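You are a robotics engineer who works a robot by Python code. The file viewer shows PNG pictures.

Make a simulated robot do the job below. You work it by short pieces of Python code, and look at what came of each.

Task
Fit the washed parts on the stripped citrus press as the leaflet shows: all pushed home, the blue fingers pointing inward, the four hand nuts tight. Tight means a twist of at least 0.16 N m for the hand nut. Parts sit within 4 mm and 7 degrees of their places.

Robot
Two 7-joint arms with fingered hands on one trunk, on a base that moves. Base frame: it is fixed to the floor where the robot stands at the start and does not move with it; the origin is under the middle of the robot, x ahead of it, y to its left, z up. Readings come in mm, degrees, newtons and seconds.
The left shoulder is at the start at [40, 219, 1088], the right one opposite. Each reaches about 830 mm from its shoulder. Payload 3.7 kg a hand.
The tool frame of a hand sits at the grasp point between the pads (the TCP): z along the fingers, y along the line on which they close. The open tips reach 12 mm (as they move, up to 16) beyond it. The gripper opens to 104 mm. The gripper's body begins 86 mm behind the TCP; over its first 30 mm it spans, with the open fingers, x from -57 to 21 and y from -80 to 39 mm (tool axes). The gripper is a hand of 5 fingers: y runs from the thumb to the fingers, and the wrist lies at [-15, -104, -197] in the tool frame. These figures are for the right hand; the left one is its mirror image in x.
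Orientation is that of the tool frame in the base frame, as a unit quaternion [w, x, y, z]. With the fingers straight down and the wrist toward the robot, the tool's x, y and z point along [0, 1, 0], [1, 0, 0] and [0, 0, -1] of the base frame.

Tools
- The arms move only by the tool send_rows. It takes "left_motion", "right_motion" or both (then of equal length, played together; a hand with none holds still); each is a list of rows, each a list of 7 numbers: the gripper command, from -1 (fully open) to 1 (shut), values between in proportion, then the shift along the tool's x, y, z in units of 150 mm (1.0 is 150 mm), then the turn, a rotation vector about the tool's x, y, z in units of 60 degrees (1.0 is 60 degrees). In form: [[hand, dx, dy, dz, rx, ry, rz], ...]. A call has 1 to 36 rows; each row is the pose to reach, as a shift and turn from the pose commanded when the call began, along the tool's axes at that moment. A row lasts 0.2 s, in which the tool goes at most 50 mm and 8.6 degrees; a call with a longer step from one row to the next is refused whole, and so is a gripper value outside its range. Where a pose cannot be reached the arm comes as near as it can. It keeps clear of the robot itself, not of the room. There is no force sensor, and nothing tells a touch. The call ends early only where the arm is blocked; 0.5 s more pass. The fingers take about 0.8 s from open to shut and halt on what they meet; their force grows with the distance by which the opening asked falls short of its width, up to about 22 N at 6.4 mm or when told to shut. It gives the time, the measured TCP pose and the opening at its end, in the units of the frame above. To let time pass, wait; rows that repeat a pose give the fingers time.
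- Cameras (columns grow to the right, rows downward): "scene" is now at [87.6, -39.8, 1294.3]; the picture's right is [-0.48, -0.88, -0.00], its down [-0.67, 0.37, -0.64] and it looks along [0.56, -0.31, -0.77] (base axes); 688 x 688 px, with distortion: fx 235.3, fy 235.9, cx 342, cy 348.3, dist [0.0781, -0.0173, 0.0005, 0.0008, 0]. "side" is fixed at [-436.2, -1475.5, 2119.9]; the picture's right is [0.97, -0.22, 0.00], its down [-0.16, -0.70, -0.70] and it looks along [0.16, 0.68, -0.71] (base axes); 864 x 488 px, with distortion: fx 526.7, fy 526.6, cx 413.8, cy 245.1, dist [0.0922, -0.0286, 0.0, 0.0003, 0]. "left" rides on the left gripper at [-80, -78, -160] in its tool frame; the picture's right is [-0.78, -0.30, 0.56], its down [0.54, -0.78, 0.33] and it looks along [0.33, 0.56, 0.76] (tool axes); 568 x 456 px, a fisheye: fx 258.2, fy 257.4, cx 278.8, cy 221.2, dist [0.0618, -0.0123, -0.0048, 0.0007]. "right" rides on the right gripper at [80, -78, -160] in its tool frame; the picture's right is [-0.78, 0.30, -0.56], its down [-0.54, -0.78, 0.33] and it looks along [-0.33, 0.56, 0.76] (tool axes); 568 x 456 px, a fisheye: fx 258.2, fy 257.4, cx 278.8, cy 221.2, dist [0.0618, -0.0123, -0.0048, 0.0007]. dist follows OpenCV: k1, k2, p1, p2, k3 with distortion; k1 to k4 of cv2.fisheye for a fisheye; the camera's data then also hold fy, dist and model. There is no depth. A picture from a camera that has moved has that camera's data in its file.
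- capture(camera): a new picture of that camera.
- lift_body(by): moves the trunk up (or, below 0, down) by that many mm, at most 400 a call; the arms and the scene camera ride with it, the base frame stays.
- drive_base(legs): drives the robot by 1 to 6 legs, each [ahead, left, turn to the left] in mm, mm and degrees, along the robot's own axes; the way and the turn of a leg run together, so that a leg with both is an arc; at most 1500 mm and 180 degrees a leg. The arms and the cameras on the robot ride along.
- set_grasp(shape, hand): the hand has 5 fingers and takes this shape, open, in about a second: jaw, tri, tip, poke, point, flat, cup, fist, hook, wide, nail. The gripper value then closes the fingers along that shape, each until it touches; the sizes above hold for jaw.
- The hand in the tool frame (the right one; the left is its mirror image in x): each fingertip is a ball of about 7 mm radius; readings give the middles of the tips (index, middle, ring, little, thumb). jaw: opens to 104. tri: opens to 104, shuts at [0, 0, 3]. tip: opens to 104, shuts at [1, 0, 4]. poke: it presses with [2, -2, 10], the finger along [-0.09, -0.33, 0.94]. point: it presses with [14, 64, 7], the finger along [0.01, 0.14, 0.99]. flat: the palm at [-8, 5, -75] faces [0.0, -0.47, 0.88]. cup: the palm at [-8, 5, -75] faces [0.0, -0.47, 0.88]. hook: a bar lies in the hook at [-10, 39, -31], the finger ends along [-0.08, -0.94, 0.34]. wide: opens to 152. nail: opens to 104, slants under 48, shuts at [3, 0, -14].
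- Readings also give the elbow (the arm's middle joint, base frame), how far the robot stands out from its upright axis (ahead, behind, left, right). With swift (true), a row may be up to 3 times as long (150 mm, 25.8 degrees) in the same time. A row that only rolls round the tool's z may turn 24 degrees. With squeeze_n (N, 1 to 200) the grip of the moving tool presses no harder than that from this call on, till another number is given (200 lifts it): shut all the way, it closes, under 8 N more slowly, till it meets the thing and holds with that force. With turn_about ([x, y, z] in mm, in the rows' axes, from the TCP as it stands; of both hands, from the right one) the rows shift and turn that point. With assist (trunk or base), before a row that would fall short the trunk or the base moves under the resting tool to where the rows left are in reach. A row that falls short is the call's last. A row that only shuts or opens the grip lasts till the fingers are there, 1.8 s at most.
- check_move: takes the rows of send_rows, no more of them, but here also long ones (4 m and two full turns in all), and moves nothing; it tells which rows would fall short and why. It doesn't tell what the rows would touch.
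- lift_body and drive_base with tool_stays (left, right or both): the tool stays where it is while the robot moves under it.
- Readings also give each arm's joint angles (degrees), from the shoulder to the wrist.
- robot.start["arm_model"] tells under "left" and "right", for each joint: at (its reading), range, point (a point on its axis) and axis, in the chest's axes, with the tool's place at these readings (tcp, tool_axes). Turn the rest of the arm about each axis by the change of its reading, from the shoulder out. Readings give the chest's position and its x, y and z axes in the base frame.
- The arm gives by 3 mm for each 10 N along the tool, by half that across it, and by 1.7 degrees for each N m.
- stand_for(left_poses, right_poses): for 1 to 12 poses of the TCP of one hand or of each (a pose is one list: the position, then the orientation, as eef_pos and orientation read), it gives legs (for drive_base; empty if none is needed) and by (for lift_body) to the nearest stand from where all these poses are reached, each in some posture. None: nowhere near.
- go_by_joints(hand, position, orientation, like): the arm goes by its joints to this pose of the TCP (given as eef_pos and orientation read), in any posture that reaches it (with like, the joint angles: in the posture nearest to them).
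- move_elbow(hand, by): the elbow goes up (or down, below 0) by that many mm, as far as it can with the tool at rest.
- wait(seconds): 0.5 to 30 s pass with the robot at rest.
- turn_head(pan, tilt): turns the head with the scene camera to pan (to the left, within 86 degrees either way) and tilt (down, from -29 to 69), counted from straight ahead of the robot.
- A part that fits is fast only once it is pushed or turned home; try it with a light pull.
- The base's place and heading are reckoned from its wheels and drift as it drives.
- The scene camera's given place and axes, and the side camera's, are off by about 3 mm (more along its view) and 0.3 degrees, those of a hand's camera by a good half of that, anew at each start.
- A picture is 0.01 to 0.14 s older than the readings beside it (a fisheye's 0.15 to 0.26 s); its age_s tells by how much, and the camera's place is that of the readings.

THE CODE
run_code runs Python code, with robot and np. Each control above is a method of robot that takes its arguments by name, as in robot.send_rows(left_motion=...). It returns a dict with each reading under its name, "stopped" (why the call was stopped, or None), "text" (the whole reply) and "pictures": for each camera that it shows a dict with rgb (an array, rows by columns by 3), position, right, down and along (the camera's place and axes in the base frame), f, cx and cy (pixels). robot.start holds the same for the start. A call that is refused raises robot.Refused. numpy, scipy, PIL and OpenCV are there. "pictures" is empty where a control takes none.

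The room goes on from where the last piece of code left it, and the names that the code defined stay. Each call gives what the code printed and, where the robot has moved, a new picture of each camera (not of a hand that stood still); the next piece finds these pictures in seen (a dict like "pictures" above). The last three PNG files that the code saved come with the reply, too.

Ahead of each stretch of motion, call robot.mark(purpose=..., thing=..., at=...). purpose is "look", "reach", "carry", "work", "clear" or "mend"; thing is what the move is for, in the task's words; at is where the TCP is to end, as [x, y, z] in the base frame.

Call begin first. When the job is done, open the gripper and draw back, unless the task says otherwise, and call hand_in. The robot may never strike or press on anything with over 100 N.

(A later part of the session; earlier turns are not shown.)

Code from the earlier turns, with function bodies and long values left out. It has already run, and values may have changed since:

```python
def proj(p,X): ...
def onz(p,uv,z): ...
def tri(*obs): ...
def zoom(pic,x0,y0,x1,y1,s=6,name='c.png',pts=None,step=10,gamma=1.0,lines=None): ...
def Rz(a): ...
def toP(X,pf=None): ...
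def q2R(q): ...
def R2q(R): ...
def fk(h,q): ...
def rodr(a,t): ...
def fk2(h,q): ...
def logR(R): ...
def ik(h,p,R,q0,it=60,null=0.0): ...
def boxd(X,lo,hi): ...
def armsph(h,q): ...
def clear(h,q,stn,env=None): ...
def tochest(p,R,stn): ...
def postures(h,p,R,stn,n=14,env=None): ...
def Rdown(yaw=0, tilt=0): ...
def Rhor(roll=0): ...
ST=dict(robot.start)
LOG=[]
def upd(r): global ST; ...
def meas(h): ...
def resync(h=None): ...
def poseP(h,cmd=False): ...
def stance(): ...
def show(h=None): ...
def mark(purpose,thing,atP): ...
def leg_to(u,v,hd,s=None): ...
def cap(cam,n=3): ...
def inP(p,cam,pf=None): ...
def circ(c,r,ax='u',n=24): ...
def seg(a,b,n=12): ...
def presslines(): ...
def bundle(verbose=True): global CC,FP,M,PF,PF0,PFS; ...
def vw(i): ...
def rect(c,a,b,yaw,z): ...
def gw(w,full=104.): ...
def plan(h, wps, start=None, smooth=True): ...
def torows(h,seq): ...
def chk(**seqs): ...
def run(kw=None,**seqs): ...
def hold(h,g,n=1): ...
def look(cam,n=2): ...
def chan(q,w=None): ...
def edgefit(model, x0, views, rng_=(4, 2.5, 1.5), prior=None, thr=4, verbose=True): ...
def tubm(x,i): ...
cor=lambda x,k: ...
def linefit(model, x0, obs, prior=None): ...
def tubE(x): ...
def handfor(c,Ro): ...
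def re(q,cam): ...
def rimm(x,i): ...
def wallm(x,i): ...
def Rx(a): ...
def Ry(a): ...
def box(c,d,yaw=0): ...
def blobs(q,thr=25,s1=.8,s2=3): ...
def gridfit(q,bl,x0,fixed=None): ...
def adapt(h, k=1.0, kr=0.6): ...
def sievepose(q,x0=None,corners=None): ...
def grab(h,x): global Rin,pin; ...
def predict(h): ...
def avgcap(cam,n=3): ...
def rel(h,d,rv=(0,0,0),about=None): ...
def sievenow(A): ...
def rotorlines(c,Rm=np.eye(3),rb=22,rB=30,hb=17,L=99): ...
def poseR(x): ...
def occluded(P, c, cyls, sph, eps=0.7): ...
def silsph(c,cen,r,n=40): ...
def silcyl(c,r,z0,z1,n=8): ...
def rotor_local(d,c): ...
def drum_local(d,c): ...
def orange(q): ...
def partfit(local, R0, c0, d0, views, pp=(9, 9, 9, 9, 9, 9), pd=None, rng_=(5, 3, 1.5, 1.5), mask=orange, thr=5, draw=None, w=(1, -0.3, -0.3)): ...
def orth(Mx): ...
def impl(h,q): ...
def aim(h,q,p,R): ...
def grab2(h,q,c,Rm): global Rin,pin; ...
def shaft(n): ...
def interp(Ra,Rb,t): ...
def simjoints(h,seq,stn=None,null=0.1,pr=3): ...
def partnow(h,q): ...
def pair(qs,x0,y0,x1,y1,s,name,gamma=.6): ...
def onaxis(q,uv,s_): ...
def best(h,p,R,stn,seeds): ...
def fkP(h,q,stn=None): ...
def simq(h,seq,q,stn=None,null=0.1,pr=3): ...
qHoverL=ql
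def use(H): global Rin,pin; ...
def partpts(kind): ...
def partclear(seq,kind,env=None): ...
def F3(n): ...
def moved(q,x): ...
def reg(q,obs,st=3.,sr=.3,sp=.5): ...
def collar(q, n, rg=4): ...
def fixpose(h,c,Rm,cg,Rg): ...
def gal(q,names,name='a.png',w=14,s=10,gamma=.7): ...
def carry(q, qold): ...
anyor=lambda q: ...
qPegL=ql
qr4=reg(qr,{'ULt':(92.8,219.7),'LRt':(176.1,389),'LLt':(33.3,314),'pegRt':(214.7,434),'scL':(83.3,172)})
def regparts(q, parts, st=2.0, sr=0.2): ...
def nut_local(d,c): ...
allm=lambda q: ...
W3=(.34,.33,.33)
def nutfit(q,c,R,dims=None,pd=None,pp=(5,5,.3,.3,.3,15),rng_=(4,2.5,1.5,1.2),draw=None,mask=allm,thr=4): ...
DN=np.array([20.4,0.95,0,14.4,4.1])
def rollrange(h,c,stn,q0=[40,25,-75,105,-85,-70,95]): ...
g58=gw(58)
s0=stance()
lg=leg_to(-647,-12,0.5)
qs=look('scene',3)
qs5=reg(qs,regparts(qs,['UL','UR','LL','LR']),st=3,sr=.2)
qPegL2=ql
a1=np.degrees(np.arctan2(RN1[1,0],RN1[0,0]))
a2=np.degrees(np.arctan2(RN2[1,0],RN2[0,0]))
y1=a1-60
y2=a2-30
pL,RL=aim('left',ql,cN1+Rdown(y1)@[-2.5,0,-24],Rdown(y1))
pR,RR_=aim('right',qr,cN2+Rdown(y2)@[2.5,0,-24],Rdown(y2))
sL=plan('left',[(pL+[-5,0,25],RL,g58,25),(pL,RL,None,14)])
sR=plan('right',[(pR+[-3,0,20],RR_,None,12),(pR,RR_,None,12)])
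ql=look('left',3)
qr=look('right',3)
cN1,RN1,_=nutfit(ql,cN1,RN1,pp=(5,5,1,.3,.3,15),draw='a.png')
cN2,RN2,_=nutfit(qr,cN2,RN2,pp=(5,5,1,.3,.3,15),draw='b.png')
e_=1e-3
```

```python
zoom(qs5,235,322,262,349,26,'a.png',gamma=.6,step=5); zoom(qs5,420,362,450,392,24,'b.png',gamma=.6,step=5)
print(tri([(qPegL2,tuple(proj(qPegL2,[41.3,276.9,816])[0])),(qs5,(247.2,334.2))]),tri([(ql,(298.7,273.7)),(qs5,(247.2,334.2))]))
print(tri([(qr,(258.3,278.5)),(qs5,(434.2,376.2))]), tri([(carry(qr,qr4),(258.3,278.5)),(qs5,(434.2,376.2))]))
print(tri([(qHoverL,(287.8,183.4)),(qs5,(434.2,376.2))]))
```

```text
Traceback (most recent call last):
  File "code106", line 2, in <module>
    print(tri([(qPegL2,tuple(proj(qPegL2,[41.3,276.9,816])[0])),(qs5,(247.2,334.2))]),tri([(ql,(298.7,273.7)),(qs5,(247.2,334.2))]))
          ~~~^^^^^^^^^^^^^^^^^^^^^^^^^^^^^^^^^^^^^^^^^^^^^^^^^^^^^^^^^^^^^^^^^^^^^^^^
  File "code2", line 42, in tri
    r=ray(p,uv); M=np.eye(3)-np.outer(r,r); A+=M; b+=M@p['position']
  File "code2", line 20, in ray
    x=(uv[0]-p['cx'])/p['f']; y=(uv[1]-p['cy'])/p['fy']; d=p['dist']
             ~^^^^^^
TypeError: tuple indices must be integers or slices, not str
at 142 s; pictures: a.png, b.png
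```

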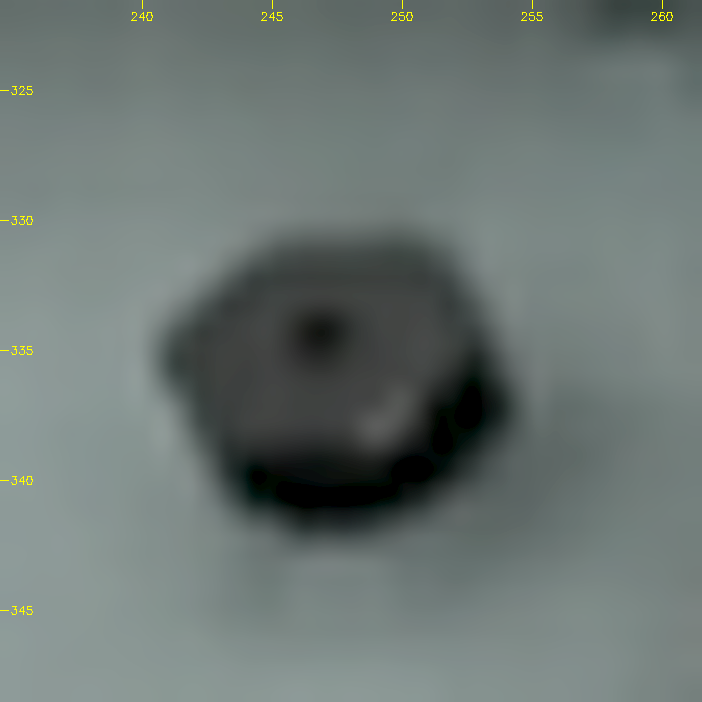

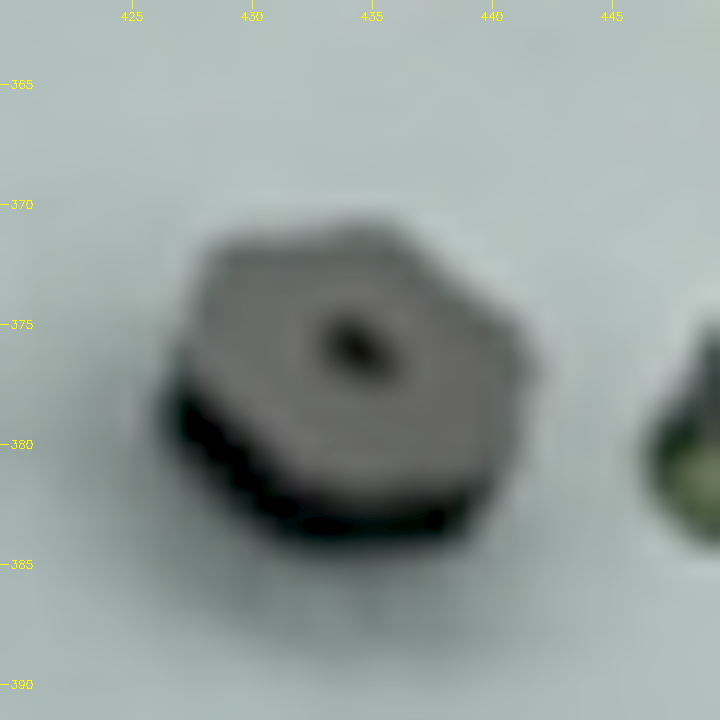

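```python
print(tri((qPegL2,tuple(proj(qPegL2,[41.3,276.9,816])[0])),(qs5,(246.8,334.3))),tri((ql,(298.7,273.7)),(qs5,(246.8,334.3))))
print(tri((qr,(258.3,278.5)),(qs5,(434.3,376.1))), tri((carry(qr,qr4),(258.3,278.5)),(qs5,(434.3,376.1))))
print(tri((qHoverL,(287.8,183.4)),(qs5,(434.3,376.1))))
```

```text
(array([ 35.4, 276.4, 826.8]), [0.1, 0.0]) (array([ 34.1, 274.4, 828.9]), [1.7, 0.4])
(array([-154.9, -300.3,  824.6]), [3.0, 0.9]) (array([-149.2, -301.9,  816.9]), [0.2, 0.1])
(array([-161. , -294.5,  833.1]), [0.7, 0.4])
at 142 s; pictures: none, as the robot has not moved
```

```python
cN1=np.array([40.9,275.4,818]); cN2=np.array([-153.3,-305.1,819.5]); y1=31.3-60; y2=33.1-30
pL,RL=aim('left',ql,cN1+Rdown(y1)@[-2.5,-1,3.5],Rdown(y1)); pR,RR_=aim('right',qr,cN2+Rdown(y2)@[2.5,-1,3.5],Rdown(y2))
run(left=plan('left',[(pL,RL,None,9)]),right=plan('right',[(pR,RR_,None,10)])); show()
run({'squeeze_n':12},left=hold('left',1.0),right=hold('right',1.0)); show(); print(ST['left_fingertips'],ST['right_fingertips'])
mark('carry','hand nuts',shaft('UR')+[-125,0,0])
run(left=plan('left',[(pL+[-5,3,40],None,None,14)]),right=plan('right',[(pR+[0,0,40],None,None,14)])); show()
ql=look('left',3); qr=look('right',3); print(ST['left_fingertips'],ST['right_fingertips'])
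zoom(ql,230,200,340,330,8,'a.png',gamma=.5); zoom(qr,220,200,330,330,8,'b.png',gamma=.5)
```

```text
left P [ 37.  275.1 814. ] err [ 0.3  2.8 -2.1] [-0.1  0.   0.3] w 58.5 q [ 71.  28. -77.  34.  98. -46. -34.] elb [-337.7  342.5 1076.4] (160, 'rotL', 61)
right P [-153.1 -301.6  817. ] err [ 0.9 -0.7  1.3] [ 0.1 -0.1 -0.2] w 58.4 q [ 61.  65. -83. 109.  40. -51.  58.] elb [-475.4 -510.9 1096. ] (203, 'counter', 129)
stance [-646.   -12.6    0.3 1163.2] t 143.1
left P [ 36.9 275.5 814.1] err [ 0.2  3.1 -2. ] [-0.1  0.   0.3] w 35.4 q [ 71.  28. -77.  34.  98. -46. -34.] elb [-337.7  342.5 1076.4] (160, 'rotL', 60)
right P [-153.3 -301.4  817.3] err [ 0.7 -0.6  1.6] [ 0.1 -0.1 -0.2] w 31.9 q [ 61.  65. -83. 109.  40. -51.  58.] elb [-475.4 -510.9 1096. ] (203, 'counter', 129)
stance [-646.   -12.5    0.3 1163.2] t 145.0
[[-5.9, 22.6, 4.6], [11.2, 22.7, 3.4], [27.0, 17.1, -0.3], [42.9, 43.2, -13.1], [0.0, -27.6, 2.6]] [[6.0, 22.9, 4.2], [-10.8, 23.1, 3.5], [-27.7, 16.6, 0.7], [-42.8, 19.2, -11.9], [-0.6, -25.8, 3.3]]
left P [ 33.8 276.2 856.3] err [2.  0.8 0.2] [-0.1  0.   0.3] w 33.9 q [ 76.  33. -81.  42.  97. -48. -27.] elb [-341.6  366.1 1098.2] (170, 'rotL', 62)
right P [-153.7 -301.1  858.2] err [ 0.2 -0.2  2.5] [ 0.1 -0.1 -0.2] w 32.1 q [ 65.  67. -81. 112.  46. -55.  55.] elb [-476.5 -516.5 1107.8] (203, 'rotR', 130)
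stance [-645.4  -12.3    0.3 1165.7] t 146.4
[[-5.1, 24.5, 4.5], [11.2, 22.7, 3.4], [27.0, 17.1, -0.3], [42.9, 43.2, -13.1], [-1.2, -27.0, 3.6]] [[6.0, 22.9, 4.2], [-10.8, 23.1, 3.5], [-27.7, 16.6, 0.7], [-42.8, 19.2, -11.9], [0.3, -27.3, 2.9]]
at 146 s; pictures: scene, right, left, side, a.png, b.png
```

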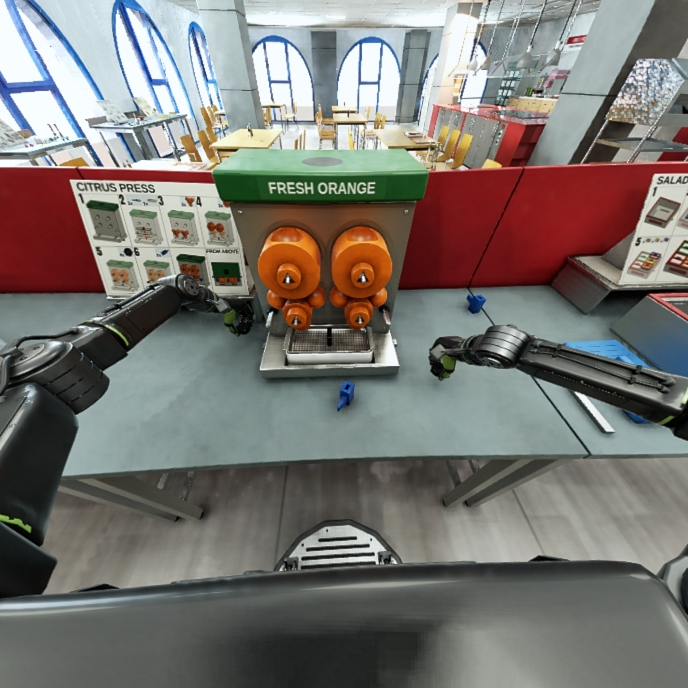

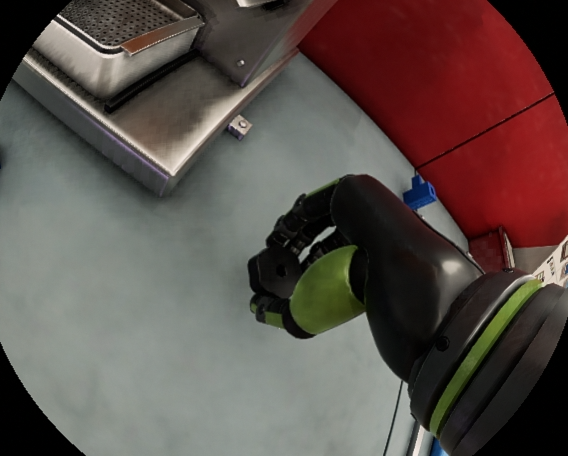

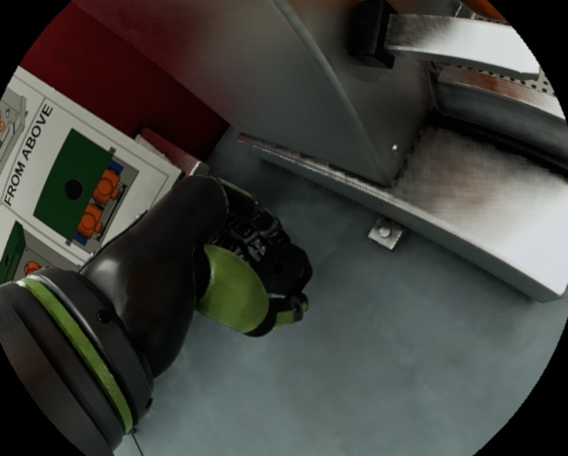

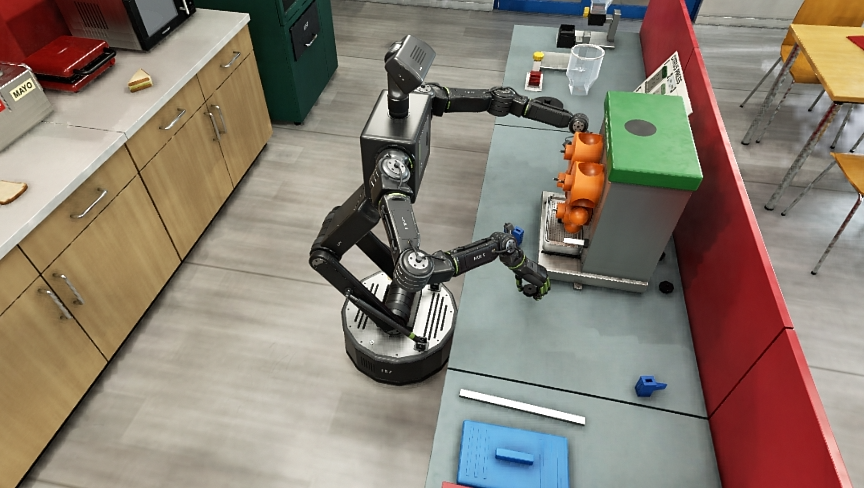

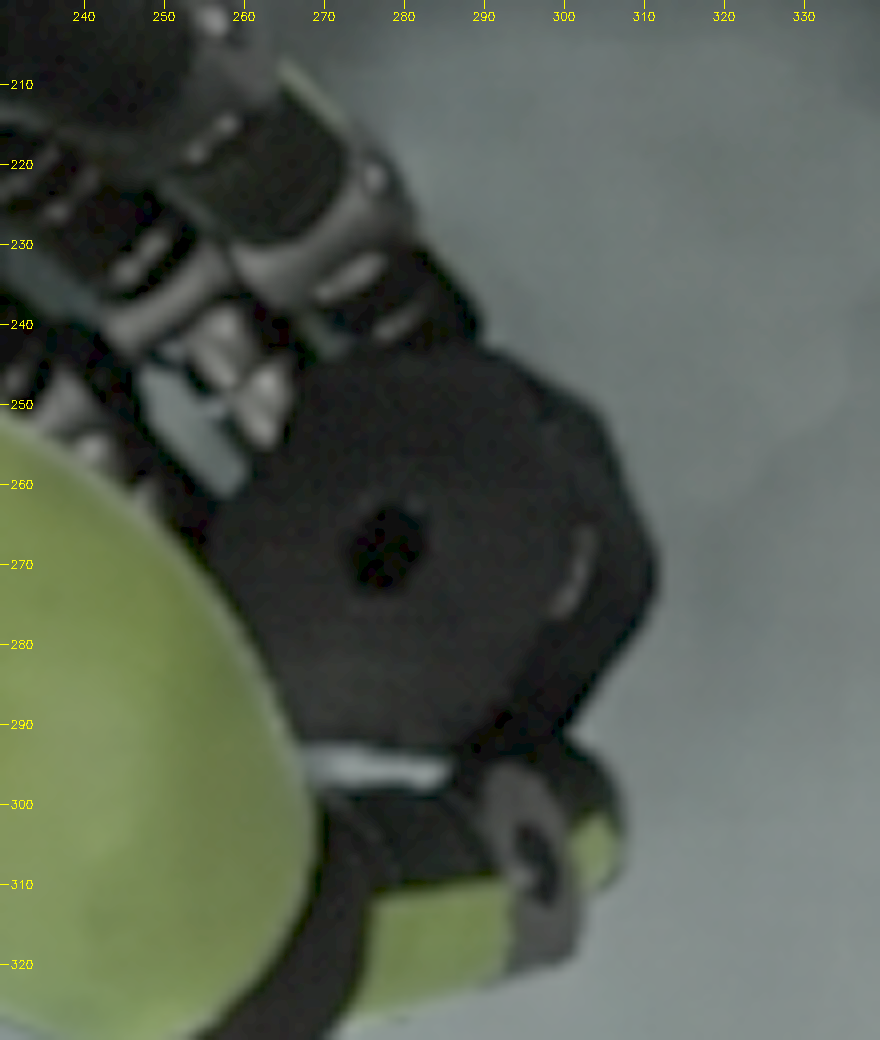

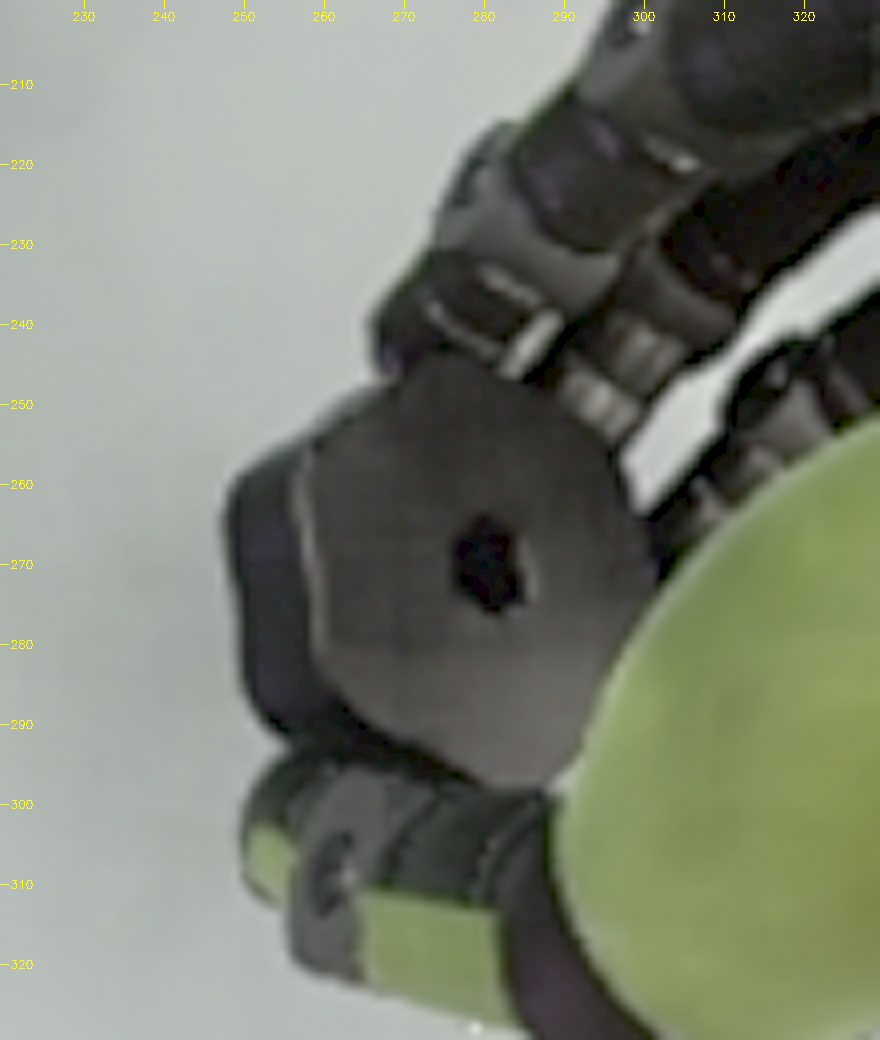

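```python
for s in LOG[-16:]: print(s['time'],s['left_width'],[a[1] for a in s['left_fingertips']],np.round(toP(s['left_eef_pos'])))
qs=look('scene',3)
zoom(qs,90,170,290,350,5,'a.png',gamma=.7)
zoom(qs5,90,170,290,350,5,'b.png',gamma=.7)
```

```text
142.0 58.5 [36.4, 37.8, 36.4, 36.2, -38.2] [ 40. 276. 840.]
142.0 58.5 [36.4, 37.8, 36.4, 36.2, -38.2] [ 40. 276. 840.]
142.0 58.5 [36.4, 37.8, 36.4, 36.2, -38.2] [ 40. 276. 840.]
142.0 58.5 [36.4, 37.8, 36.4, 36.2, -38.2] [ 40. 276. 840.]
142.0 58.5 [36.4, 37.8, 36.4, 36.2, -38.2] [ 40. 276. 840.]
142.0 58.5 [36.4, 37.8, 36.4, 36.2, -38.2] [ 40. 276. 840.]
142.0 58.5 [36.4, 37.8, 36.4, 36.2, -38.2] [ 40. 276. 840.]
143.1 58.5 [36.4, 37.8, 36.4, 36.2, -38.2] [ 37. 275. 814.]
145.0 35.4 [22.6, 22.7, 17.1, 43.2, -27.6] [ 37. 275. 814.]
146.4 33.9 [24.5, 22.7, 17.1, 43.2, -27.0] [ 34. 276. 856.]
146.4 33.9 [24.5, 22.7, 17.1, 43.2, -27.0] [ 34. 276. 856.]
146.4 33.9 [24.5, 22.7, 17.1, 43.2, -27.0] [ 34. 276. 856.]
146.4 33.9 [24.5, 22.7, 17.1, 43.2, -27.0] [ 34. 276. 856.]
146.4 33.9 [24.5, 22.7, 17.1, 43.2, -27.0] [ 34. 276. 856.]
146.4 33.9 [24.5, 22.7, 17.1, 43.2, -27.0] [ 34. 276. 856.]
146.4 33.9 [24.5, 22.7, 17.1, 43.2, -27.0] [ 34. 276. 856.]
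at 146 s; pictures: a.png, b.png
```

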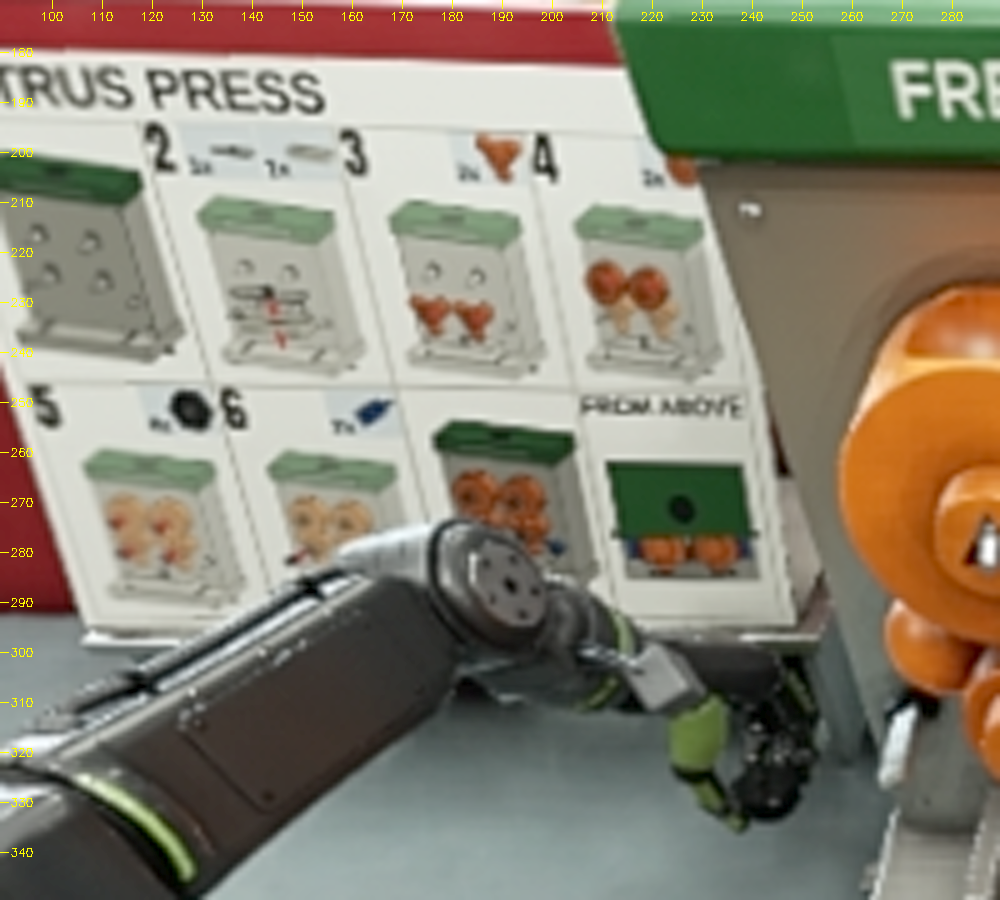

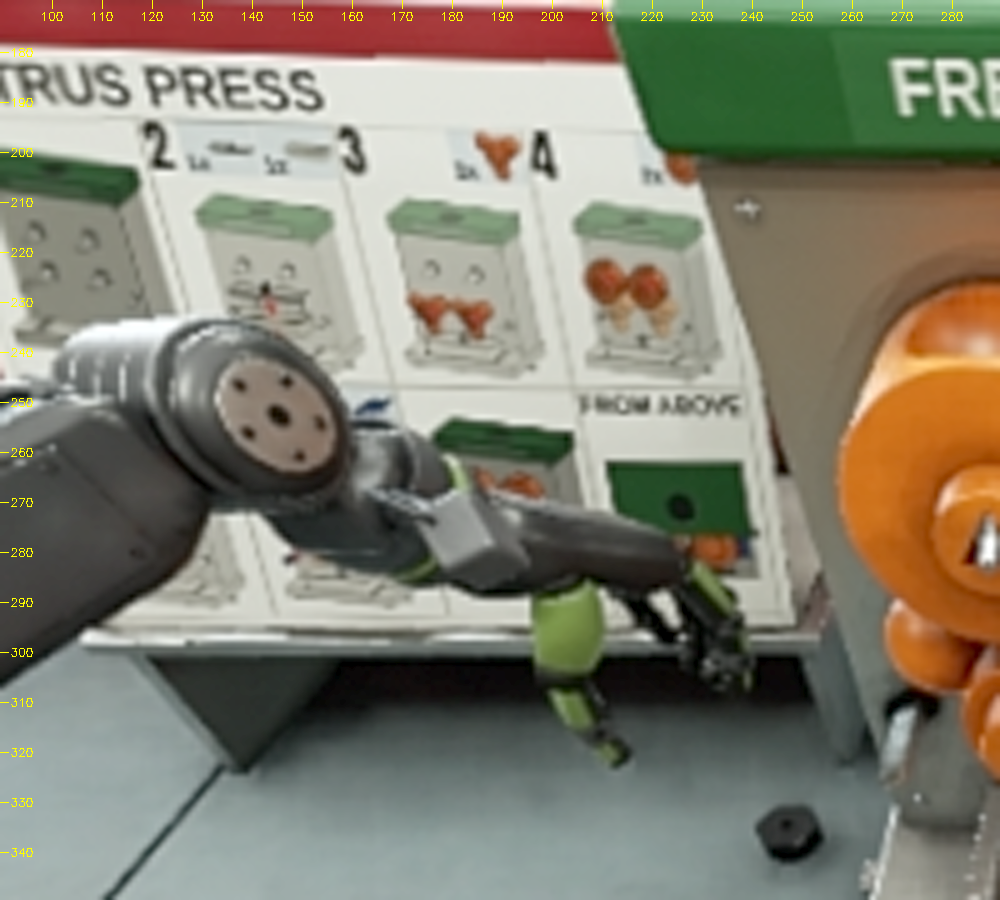

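```python
def toolcam(h,q):
    p,R=impl(h,q); o=dict(q); o['position']=R.T@(q['position']-p)
    for k in('right','down','along'): o[k]=R.T@q[k]
    return o
tl=toolcam('left',ql); tr=toolcam('right',qr); print(tl['position'],tr['position'])
for z in(-6,-3.5,-1): print(z,onz(tl,(277.5,268),z),onz(tr,(280.6,270),z))
def virt(h,p,R):
    t=tl if h=='left' else tr; o=dict(t); o['position']=np.array(p)+R@t['position']
    for k in('right','down','along'): o[k]=R@t[k]
    return o
for p,R in(((-215,215,1060),Rdown(-50,35)),((-200,230,1040),Rdown(-40,45)),((-190,230,1060),Rdown(-60,45))):
    v=virt('left',p,R); print(np.round(v['position']),np.round(proj(v,[F3(n) for n in('URt','LRt','ULt','LLt')])).tolist())
pS=shaft('UR')+[-118.2-21-22+3.5,0,0]+Rhor(-175)@[2.5,0,0]
v=virt('right',pS,Rhor(-175)); print(np.round(proj(v,[F3(n) for n in('URt','LRt','ULt','LLt')])).tolist())
sR=plan('right',[((-190,-270,950),Rdown(0,30)@Rz(-35),None,35,8.4),((-190,-170,1060),Rdown(0,68)@Rz(-110),None,35,8.4),(pS,Rhor(-175),None,25,8.4)])
simjoints('right',sR); chk(right=sR)
sL=plan('left',[((-60,285,960),Rdown(-35,10),None,30),((-195,235,1045),Rdown(-45,40),None,25)]); simjoints('left',sL)
```

```text
[ -79.6  -76.7 -159.8] [  79.6  -75.4 -159.5]
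-6 [ 2.5  0.9 -6. ] [-3.4  1.6 -6. ]
-3.5 [ 3.8  2.1 -3.5] [-4.7  2.8 -3.5]
-1 [ 5.1  3.4 -1. ] [-6.1  4.1 -1. ]
[-375.  282. 1147.] [[330.0, 105.0], [367.0, 158.0], [275.0, 155.0], [327.0, 219.0]]
[-379.  277. 1099.] [[376.0, 94.0], [414.0, 152.0], [311.0, 136.0], [362.0, 208.0]]
[-343.  335. 1119.] [[336.0, 136.0], [371.0, 188.0], [290.0, 172.0], [339.0, 238.0]]
[[250.0, 281.0], [279.0, 184.0], [364.0, 327.0], [370.0, 245.0]]
0 [ 64.  70. -80. 116.  41. -51.  53.] 0.0 (205, 'rotR', 156)
3 [ 60.  79. -77. 127.  29. -39.  47.] 0.0 (197, 'rotR', 199)
6 [ 59.  84. -75. 133.  23. -29.  35.] 0.0 (166, 'rotR', 215)
9 [ 65.  81. -75. 137.  33. -32.   6.] 0.0 (161, 'rotR', 205)
12 [ 72.  77. -75. 139.  45. -37. -24.] 0.0 (170, 'drumR', 198)
15 [ 79.  71. -75. 139.  56. -45. -50.] 0.0 (157, 'drumR', 187)
18 [ 87.  57. -77. 138.  54. -66. -59.] 0.0 (137, 'drumR', 170)
21 [ 96.  42. -84. 135.  51. -82. -68.] 0.0 (131, 'shR', 161)
24 [105.  30. -93. 130.  50. -90. -75.] 0.0 (128, 'shR', 158)
25 [106.  29. -95. 129.  50. -90. -75.] 0.0 (128, 'shR', 157)
check: every row is in reach
right fingertips at the last pose, as now bent (base frame): [[228.0, -336.0, 1088.0], [235.0, -321.0, 1090.0], [239.0, -305.0, 1098.0], [233.0, -285.0, 1096.0], [227.0, -334.0, 1139.0]]
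0 [ 75.  41. -80.  56.  94. -47. -21.] 0.0 (184, 'rotL', 69)
3 [ 74.  56. -74.  80.  92. -47. -16.] 0.0 (199, 'rotL', 120)
6 [ 68.  69. -68.  99.  97. -39. -17.] 0.0 (208, 'rotL', 173)
9 [ 58.  82. -61. 114. 113. -24. -30.] 0.0 (211, 'rotL', 209)
12 [ 47.  90. -55. 122. 149. -15. -65.] 0.0 (209, 'rotL', 235)
at 146 s; pictures: scene, side
```

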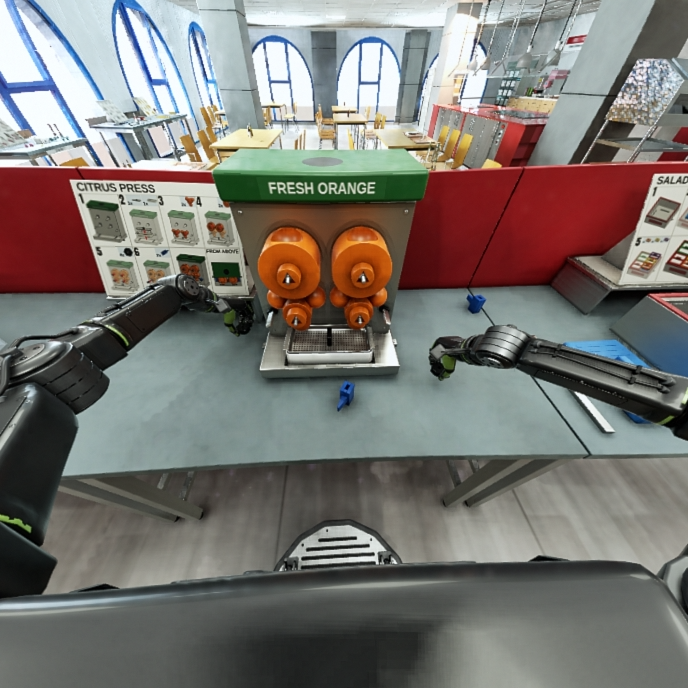

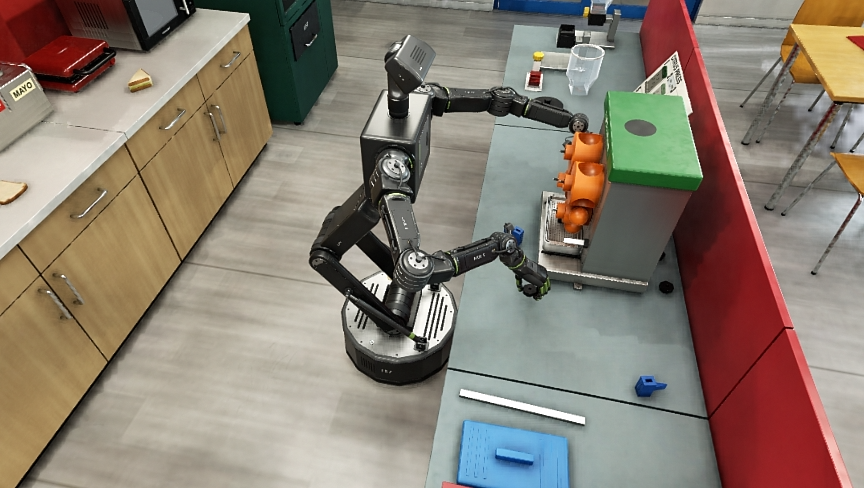

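```python
for p,R in(((-190,225,1050),Rdown(-35,55)),((-190,225,1050),Rdown(-25,45)),((-190,215,1040),Rdown(-30,65)),((-200,200,1020),Rdown(-30,30))):
    v=virt('left',p,R); print(np.round(v['position']),np.round(proj(v,[F3(n) for n in('URt','LRt','ULt','LLt')])).tolist())
    R0=poseP('left',True)[1]
    sL=plan('left',[((-70,285,960),Rdown(-20,20),None,30),(p,R,None,25)]); simjoints('left',sL,pr=4)
```

```text
[-379.  260. 1079.] [[410.0, 111.0], [450.0, 173.0], [339.0, 153.0], [390.0, 230.0]]
0 [ 75.  43. -82.  61.  90. -43. -14.] 0.0 (187, 'rotL', 65)
4 [ 71.  68. -77. 101.  64. -31.  22.] 0.0 (206, 'rotL', 138)
8 [ 50.  82. -61. 120.  29. -10.  54.] 0.0 (211, 'rotL', 199)
12 [-17.  73.   7. 128. -17.   1.  88.] 0.0 (184, 'counter', 213)
[-375.  224. 1109.] [[423.0, 69.0], [465.0, 139.0], [343.0, 123.0], [398.0, 205.0]]
0 [ 75.  43. -82.  61.  90. -43. -14.] 0.0 (187, 'rotL', 65)
4 [ 72.  68. -77. 101.  63. -32.  23.] 0.0 (206, 'rotL', 136)
8 [ 59.  81. -67. 123.  33. -23.  53.] 0.0 (211, 'rotL', 190)
12 [ 47.  90. -59. 137.  -8. -22.  92.] 0.0 (163, 'rotL', 229)
[-383.  235. 1038.] [[428.0, 120.0], [473.0, 184.0], [348.0, 160.0], [400.0, 241.0]]
0 [ 75.  43. -82.  61.  90. -43. -14.] 0.0 (187, 'rotL', 65)
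4 [ 71.  68. -77. 101.  63. -31.  23.] 0.0 (207, 'rotL', 138)
8 [ 24.  79. -38. 122.  -9. -13.  86.] 0.0 (213, 'rotL', 198)
12 [-15.  53.   4. 129. -40.   1.  94.] 0.0 (163, 'counter', 165)
[-366.  204. 1120.] [[363.0, 34.0], [407.0, 104.0], [279.0, 97.0], [340.0, 177.0]]
0 [ 75.  43. -82.  61.  90. -43. -14.] 0.0 (187, 'rotL', 65)
4 [ 72.  67. -77. 101.  64. -33.  23.] 0.0 (206, 'rotL', 135)
8 [ 66.  77. -72. 122.  52. -31.  36.] 0.0 (210, 'rotL', 173)
12 [ 63.  83. -68. 135.  43. -30.  46.] 0.0 (162, 'rotL', 207)
at 146 s; pictures: none, as the robot has not moved
```

```python
pS=shaft('UR')+[-118.2-21.5-22+7,0,0]+Rhor(-175)@[3,-1,0]
sR=plan('right',[((-190,-270,950),Rdown(0,30)@Rz(-35),None,35,8.4),((-190,-170,1060),Rdown(0,68)@Rz(-110),None,35,8.4),(pS,Rhor(-175),None,25,8.4)])
sL=plan('left',[((-70,285,950),Rdown(-20,20),None,20),((-190,220,1025),Rdown(-25,45),None,15)])
mark('carry','hand nut',pS+[22,0,0])
run(left=sL,right=sR); show()
ql=look('left',3); qr=look('right',3); qs=look('scene',3)
zoom(qr,210,200,350,340,7,'a.png',gamma=.6,pts=[F3('URt')]); zoom(ql,370,40,490,160,8,'b.png',gamma=.6,pts=[F3('URt')]); zoom(qs,330,240,410,320,10,'c.png',gamma=.6,pts=[F3('URt')])
```

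```text
left P [-188.3  221.9 1024.9] err [ 1.7  1.9 -0.1] [-0.   0.2  0.2] w 34.0 q [ 44.  87. -60. 135. -16. -23.  97.] elb [-586.6  523.2 1149.8] (164, 'rotL', 223)
right P [-153.7  -80.3 1111.3] err [ 1.   1.1 -1.3] [ 0.   0.2 -0.2] w 32.8 q [111.  29. -99. 128.  52. -86. -74.] elb [-338.3 -362.4 1264.2] (133, 'shR', 155)
stance [-648.4  -11.1    0.3 1164.8] t 152.7
at 153 s; pictures: scene, right, left, side, a.png, b.png, c.png
```

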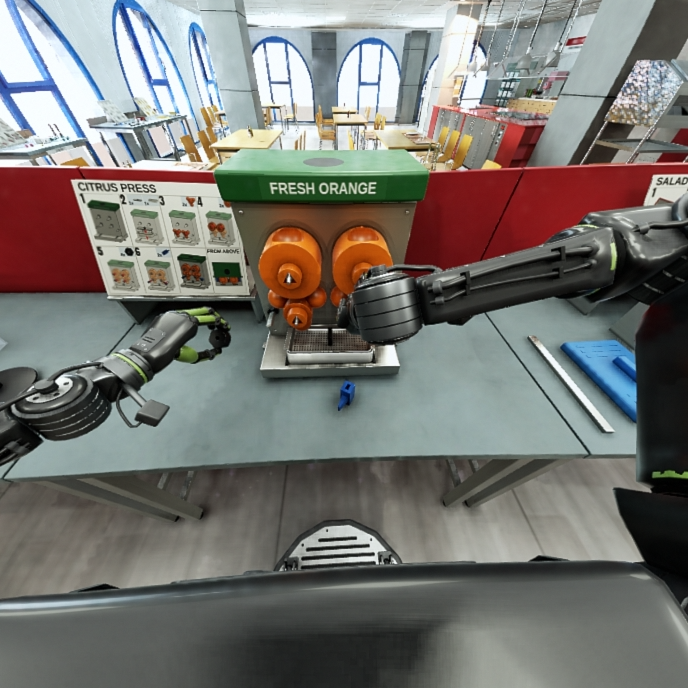

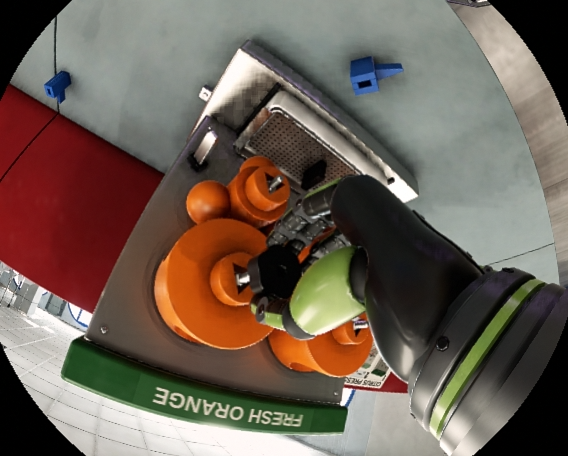

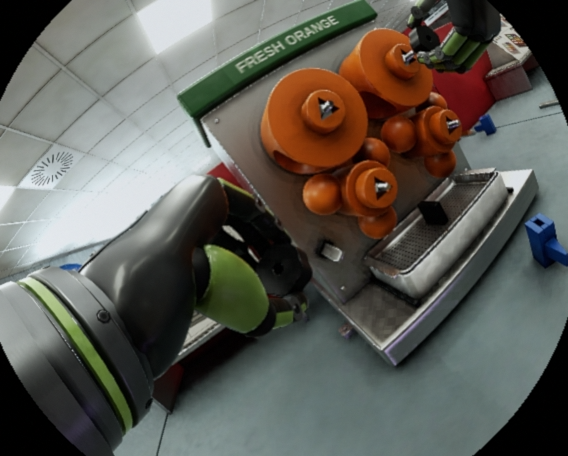

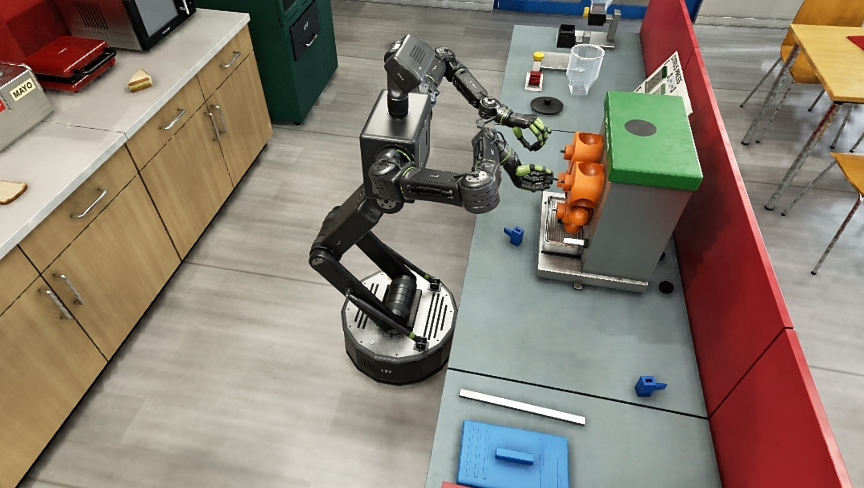

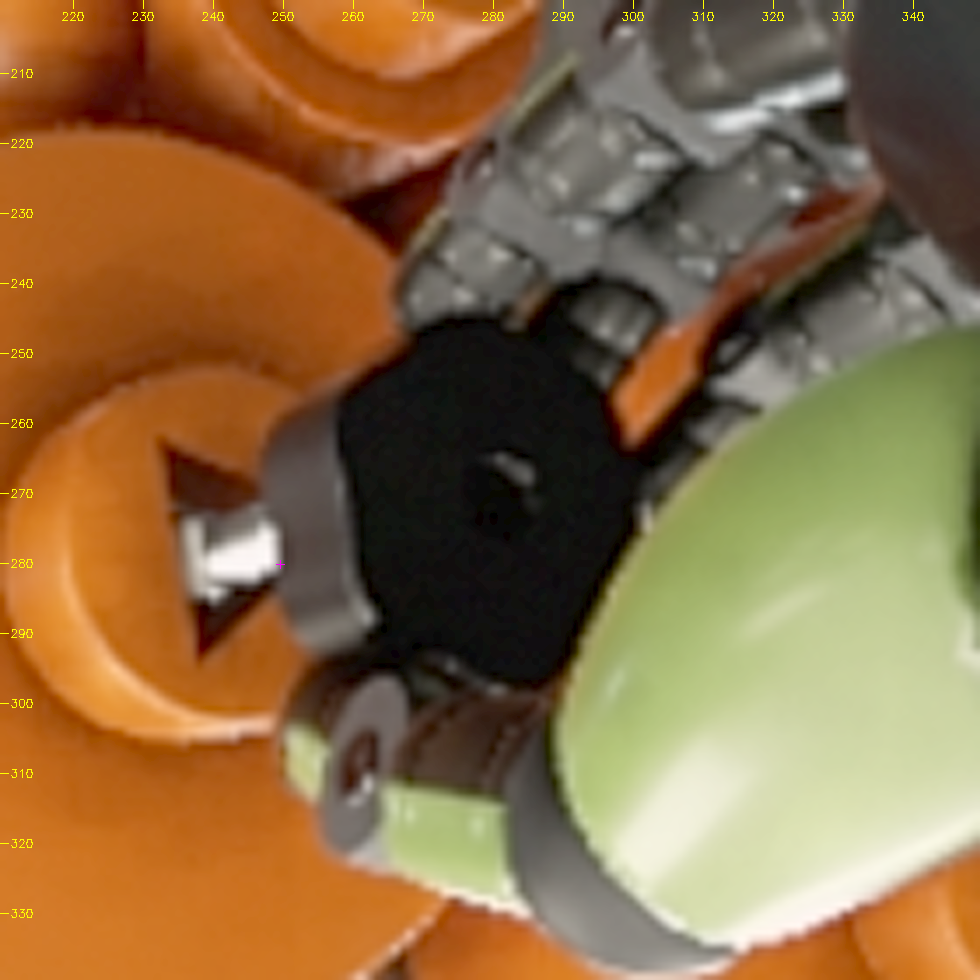

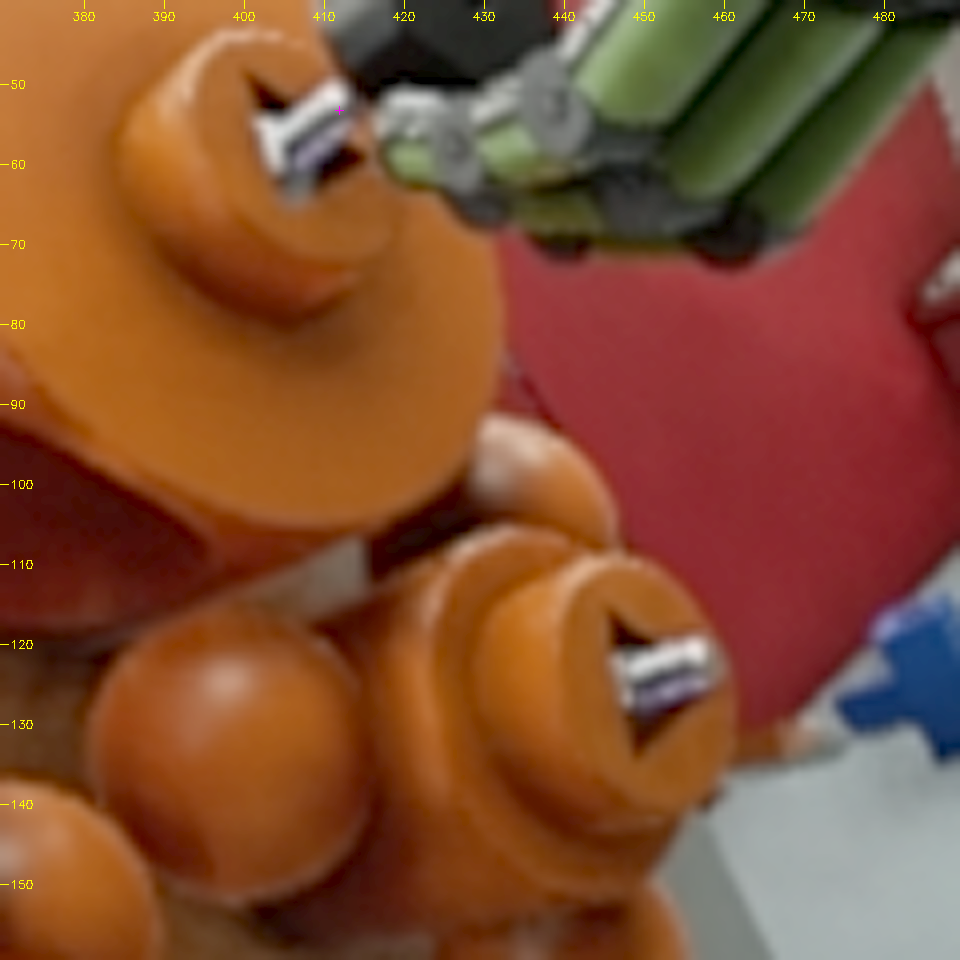

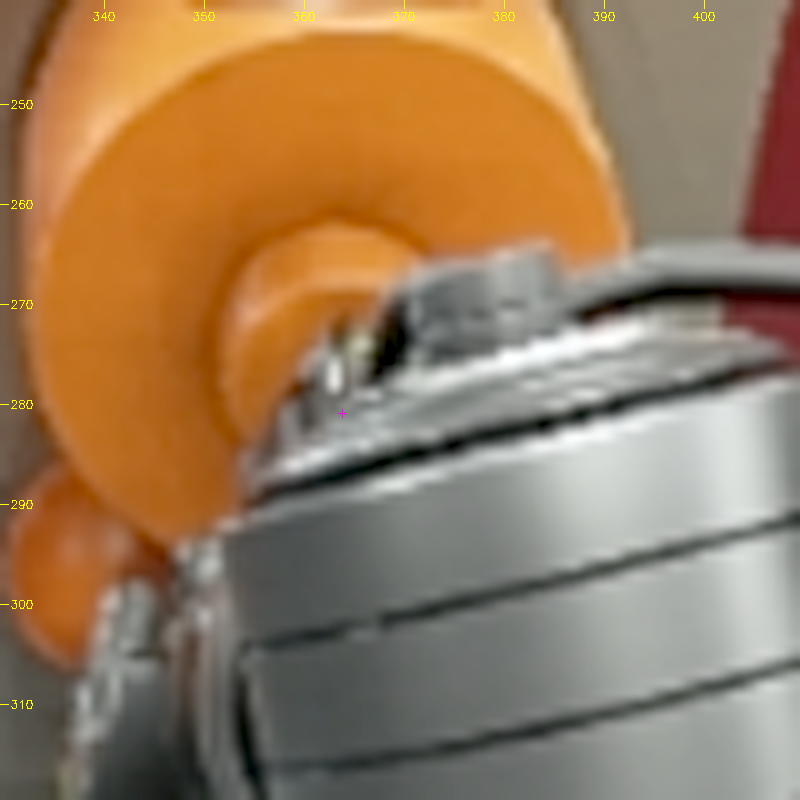

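```python
def regall(q,parts,extra={},st=3.,sr=.3,it=2):
    x=np.zeros(6); qq=q
    for i in range(it):
        qq=reg(q,{**regparts(qq,parts),**extra},st=st,sr=sr)
    return qq
gal(qr,['LRt','ULt','pegRt','scR','baseFR','baseFL'],'c.png')
qr6=regall(qr,['UR','LR']); ql6=regall(ql,['UL','UR','LL','LR'])
zoom(ql6,390,0,470,80,12,'b.png',gamma=.5,pts=[F3('URt')],step=5)
gal(qr6,['LRt','ULt','pegRt','scR','baseFR','baseFL'],'a.png')
```

```text
reg [4.  2.  2.9] [0.04, -0.24, 0.03] res [[0.1, -0.0], [-0.1, 0.2]]
reg [4.  2.  2.9] [0.04, -0.24, 0.03] res [[0.1, -0.0], [-0.1, 0.2]]
reg [ 0.6  1.8 -0. ] [-0.05, -0.01, 0.13] res [[0.1, -0.0], [-0.2, -0.1], [-0.0, 0.1], [-0.0, 0.1]]
reg [ 0.6  1.8 -0. ] [-0.05, -0.01, 0.13] res [[0.1, -0.0], [-0.2, -0.1], [-0.0, 0.1], [-0.0, 0.1]]
at 153 s; pictures: b.png, t.png, a.png
```

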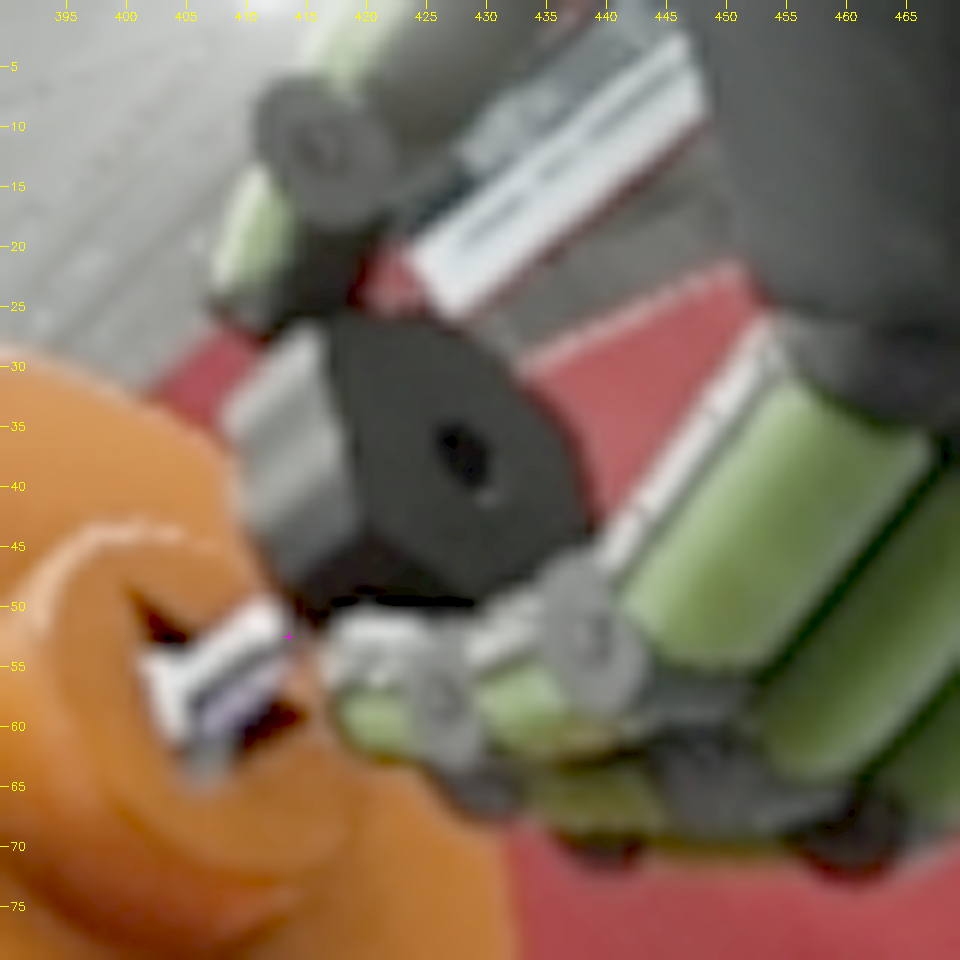

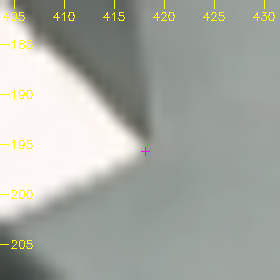

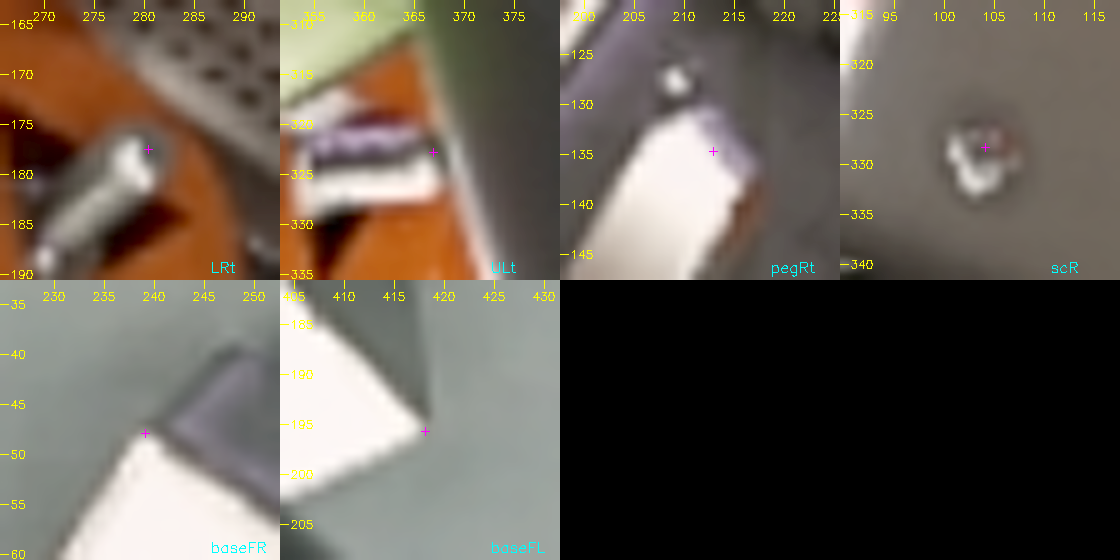

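```python
qr6=regall(qr,['UR','LR'],{'LRt':(280,177.3),'ULt':(366.6,323.3),'scR':(103.7,329.3),'baseFR':(239,47.5),'baseFL':(418.3,195.7)},it=1)
X,e=tri((qr6,(280.8,270)),(ql6,(428.2,37.5))); print(X,e)
DN=np.array([20.2,1.05,0,14.0,4.4])
pi_,Ri=impl('right',qr); Rn0=Ri@Rx(180)@Rz(0)
# nut frame: z out of the outer face (toward the hand), x to a lobe
def nutR(Rt,ang): return Rt@np.diag([1,-1,-1.])@Rz(ang)
c_,R_,_=partfit(nut_local,nutR(Ri,0),X,DN,[qr6,ql6],pp=(3,3,3,4,4,10),rng_=(2.5,1.5,1.2),mask=allm,thr=6,w=W3,draw='a.png')
print('mouth',c_-21.5*R_[:,2]-shaft('UR'),'tilt to tool',np.degrees(np.arccos(-R_[:,2]@Ri[:,2])))
zoom(ql6,400,15,450,65,16,'b.png',gamma=.5,pts=np.concatenate(nut_local(DN,0)[0])@R_.T+c_,step=5)
```

```text
reg [4.7 2.2 2.4] [0.07, -0.21, 0.05] res [[-0.0, 0.3], [-0.2, 0.2], [0.2, 0.2], [0.4, -0.2], [-0.1, -0.6], [-0.1, 0.0], [-0.1, -0.0]]
[-157.7  -73.8 1114.3] [1.0, 0.6]
part c [-157.3  -73.4 1113.8] axis [-0.995, -0.003, -0.1] x [0.011, -0.996, -0.083] dims [20.2  1.1  0.  14.   4.4] n 182 med 0.47
mouth [-136.    5.    4.] tilt to tool 5.865288268443264
at 153 s; pictures: a.png, b.png
```

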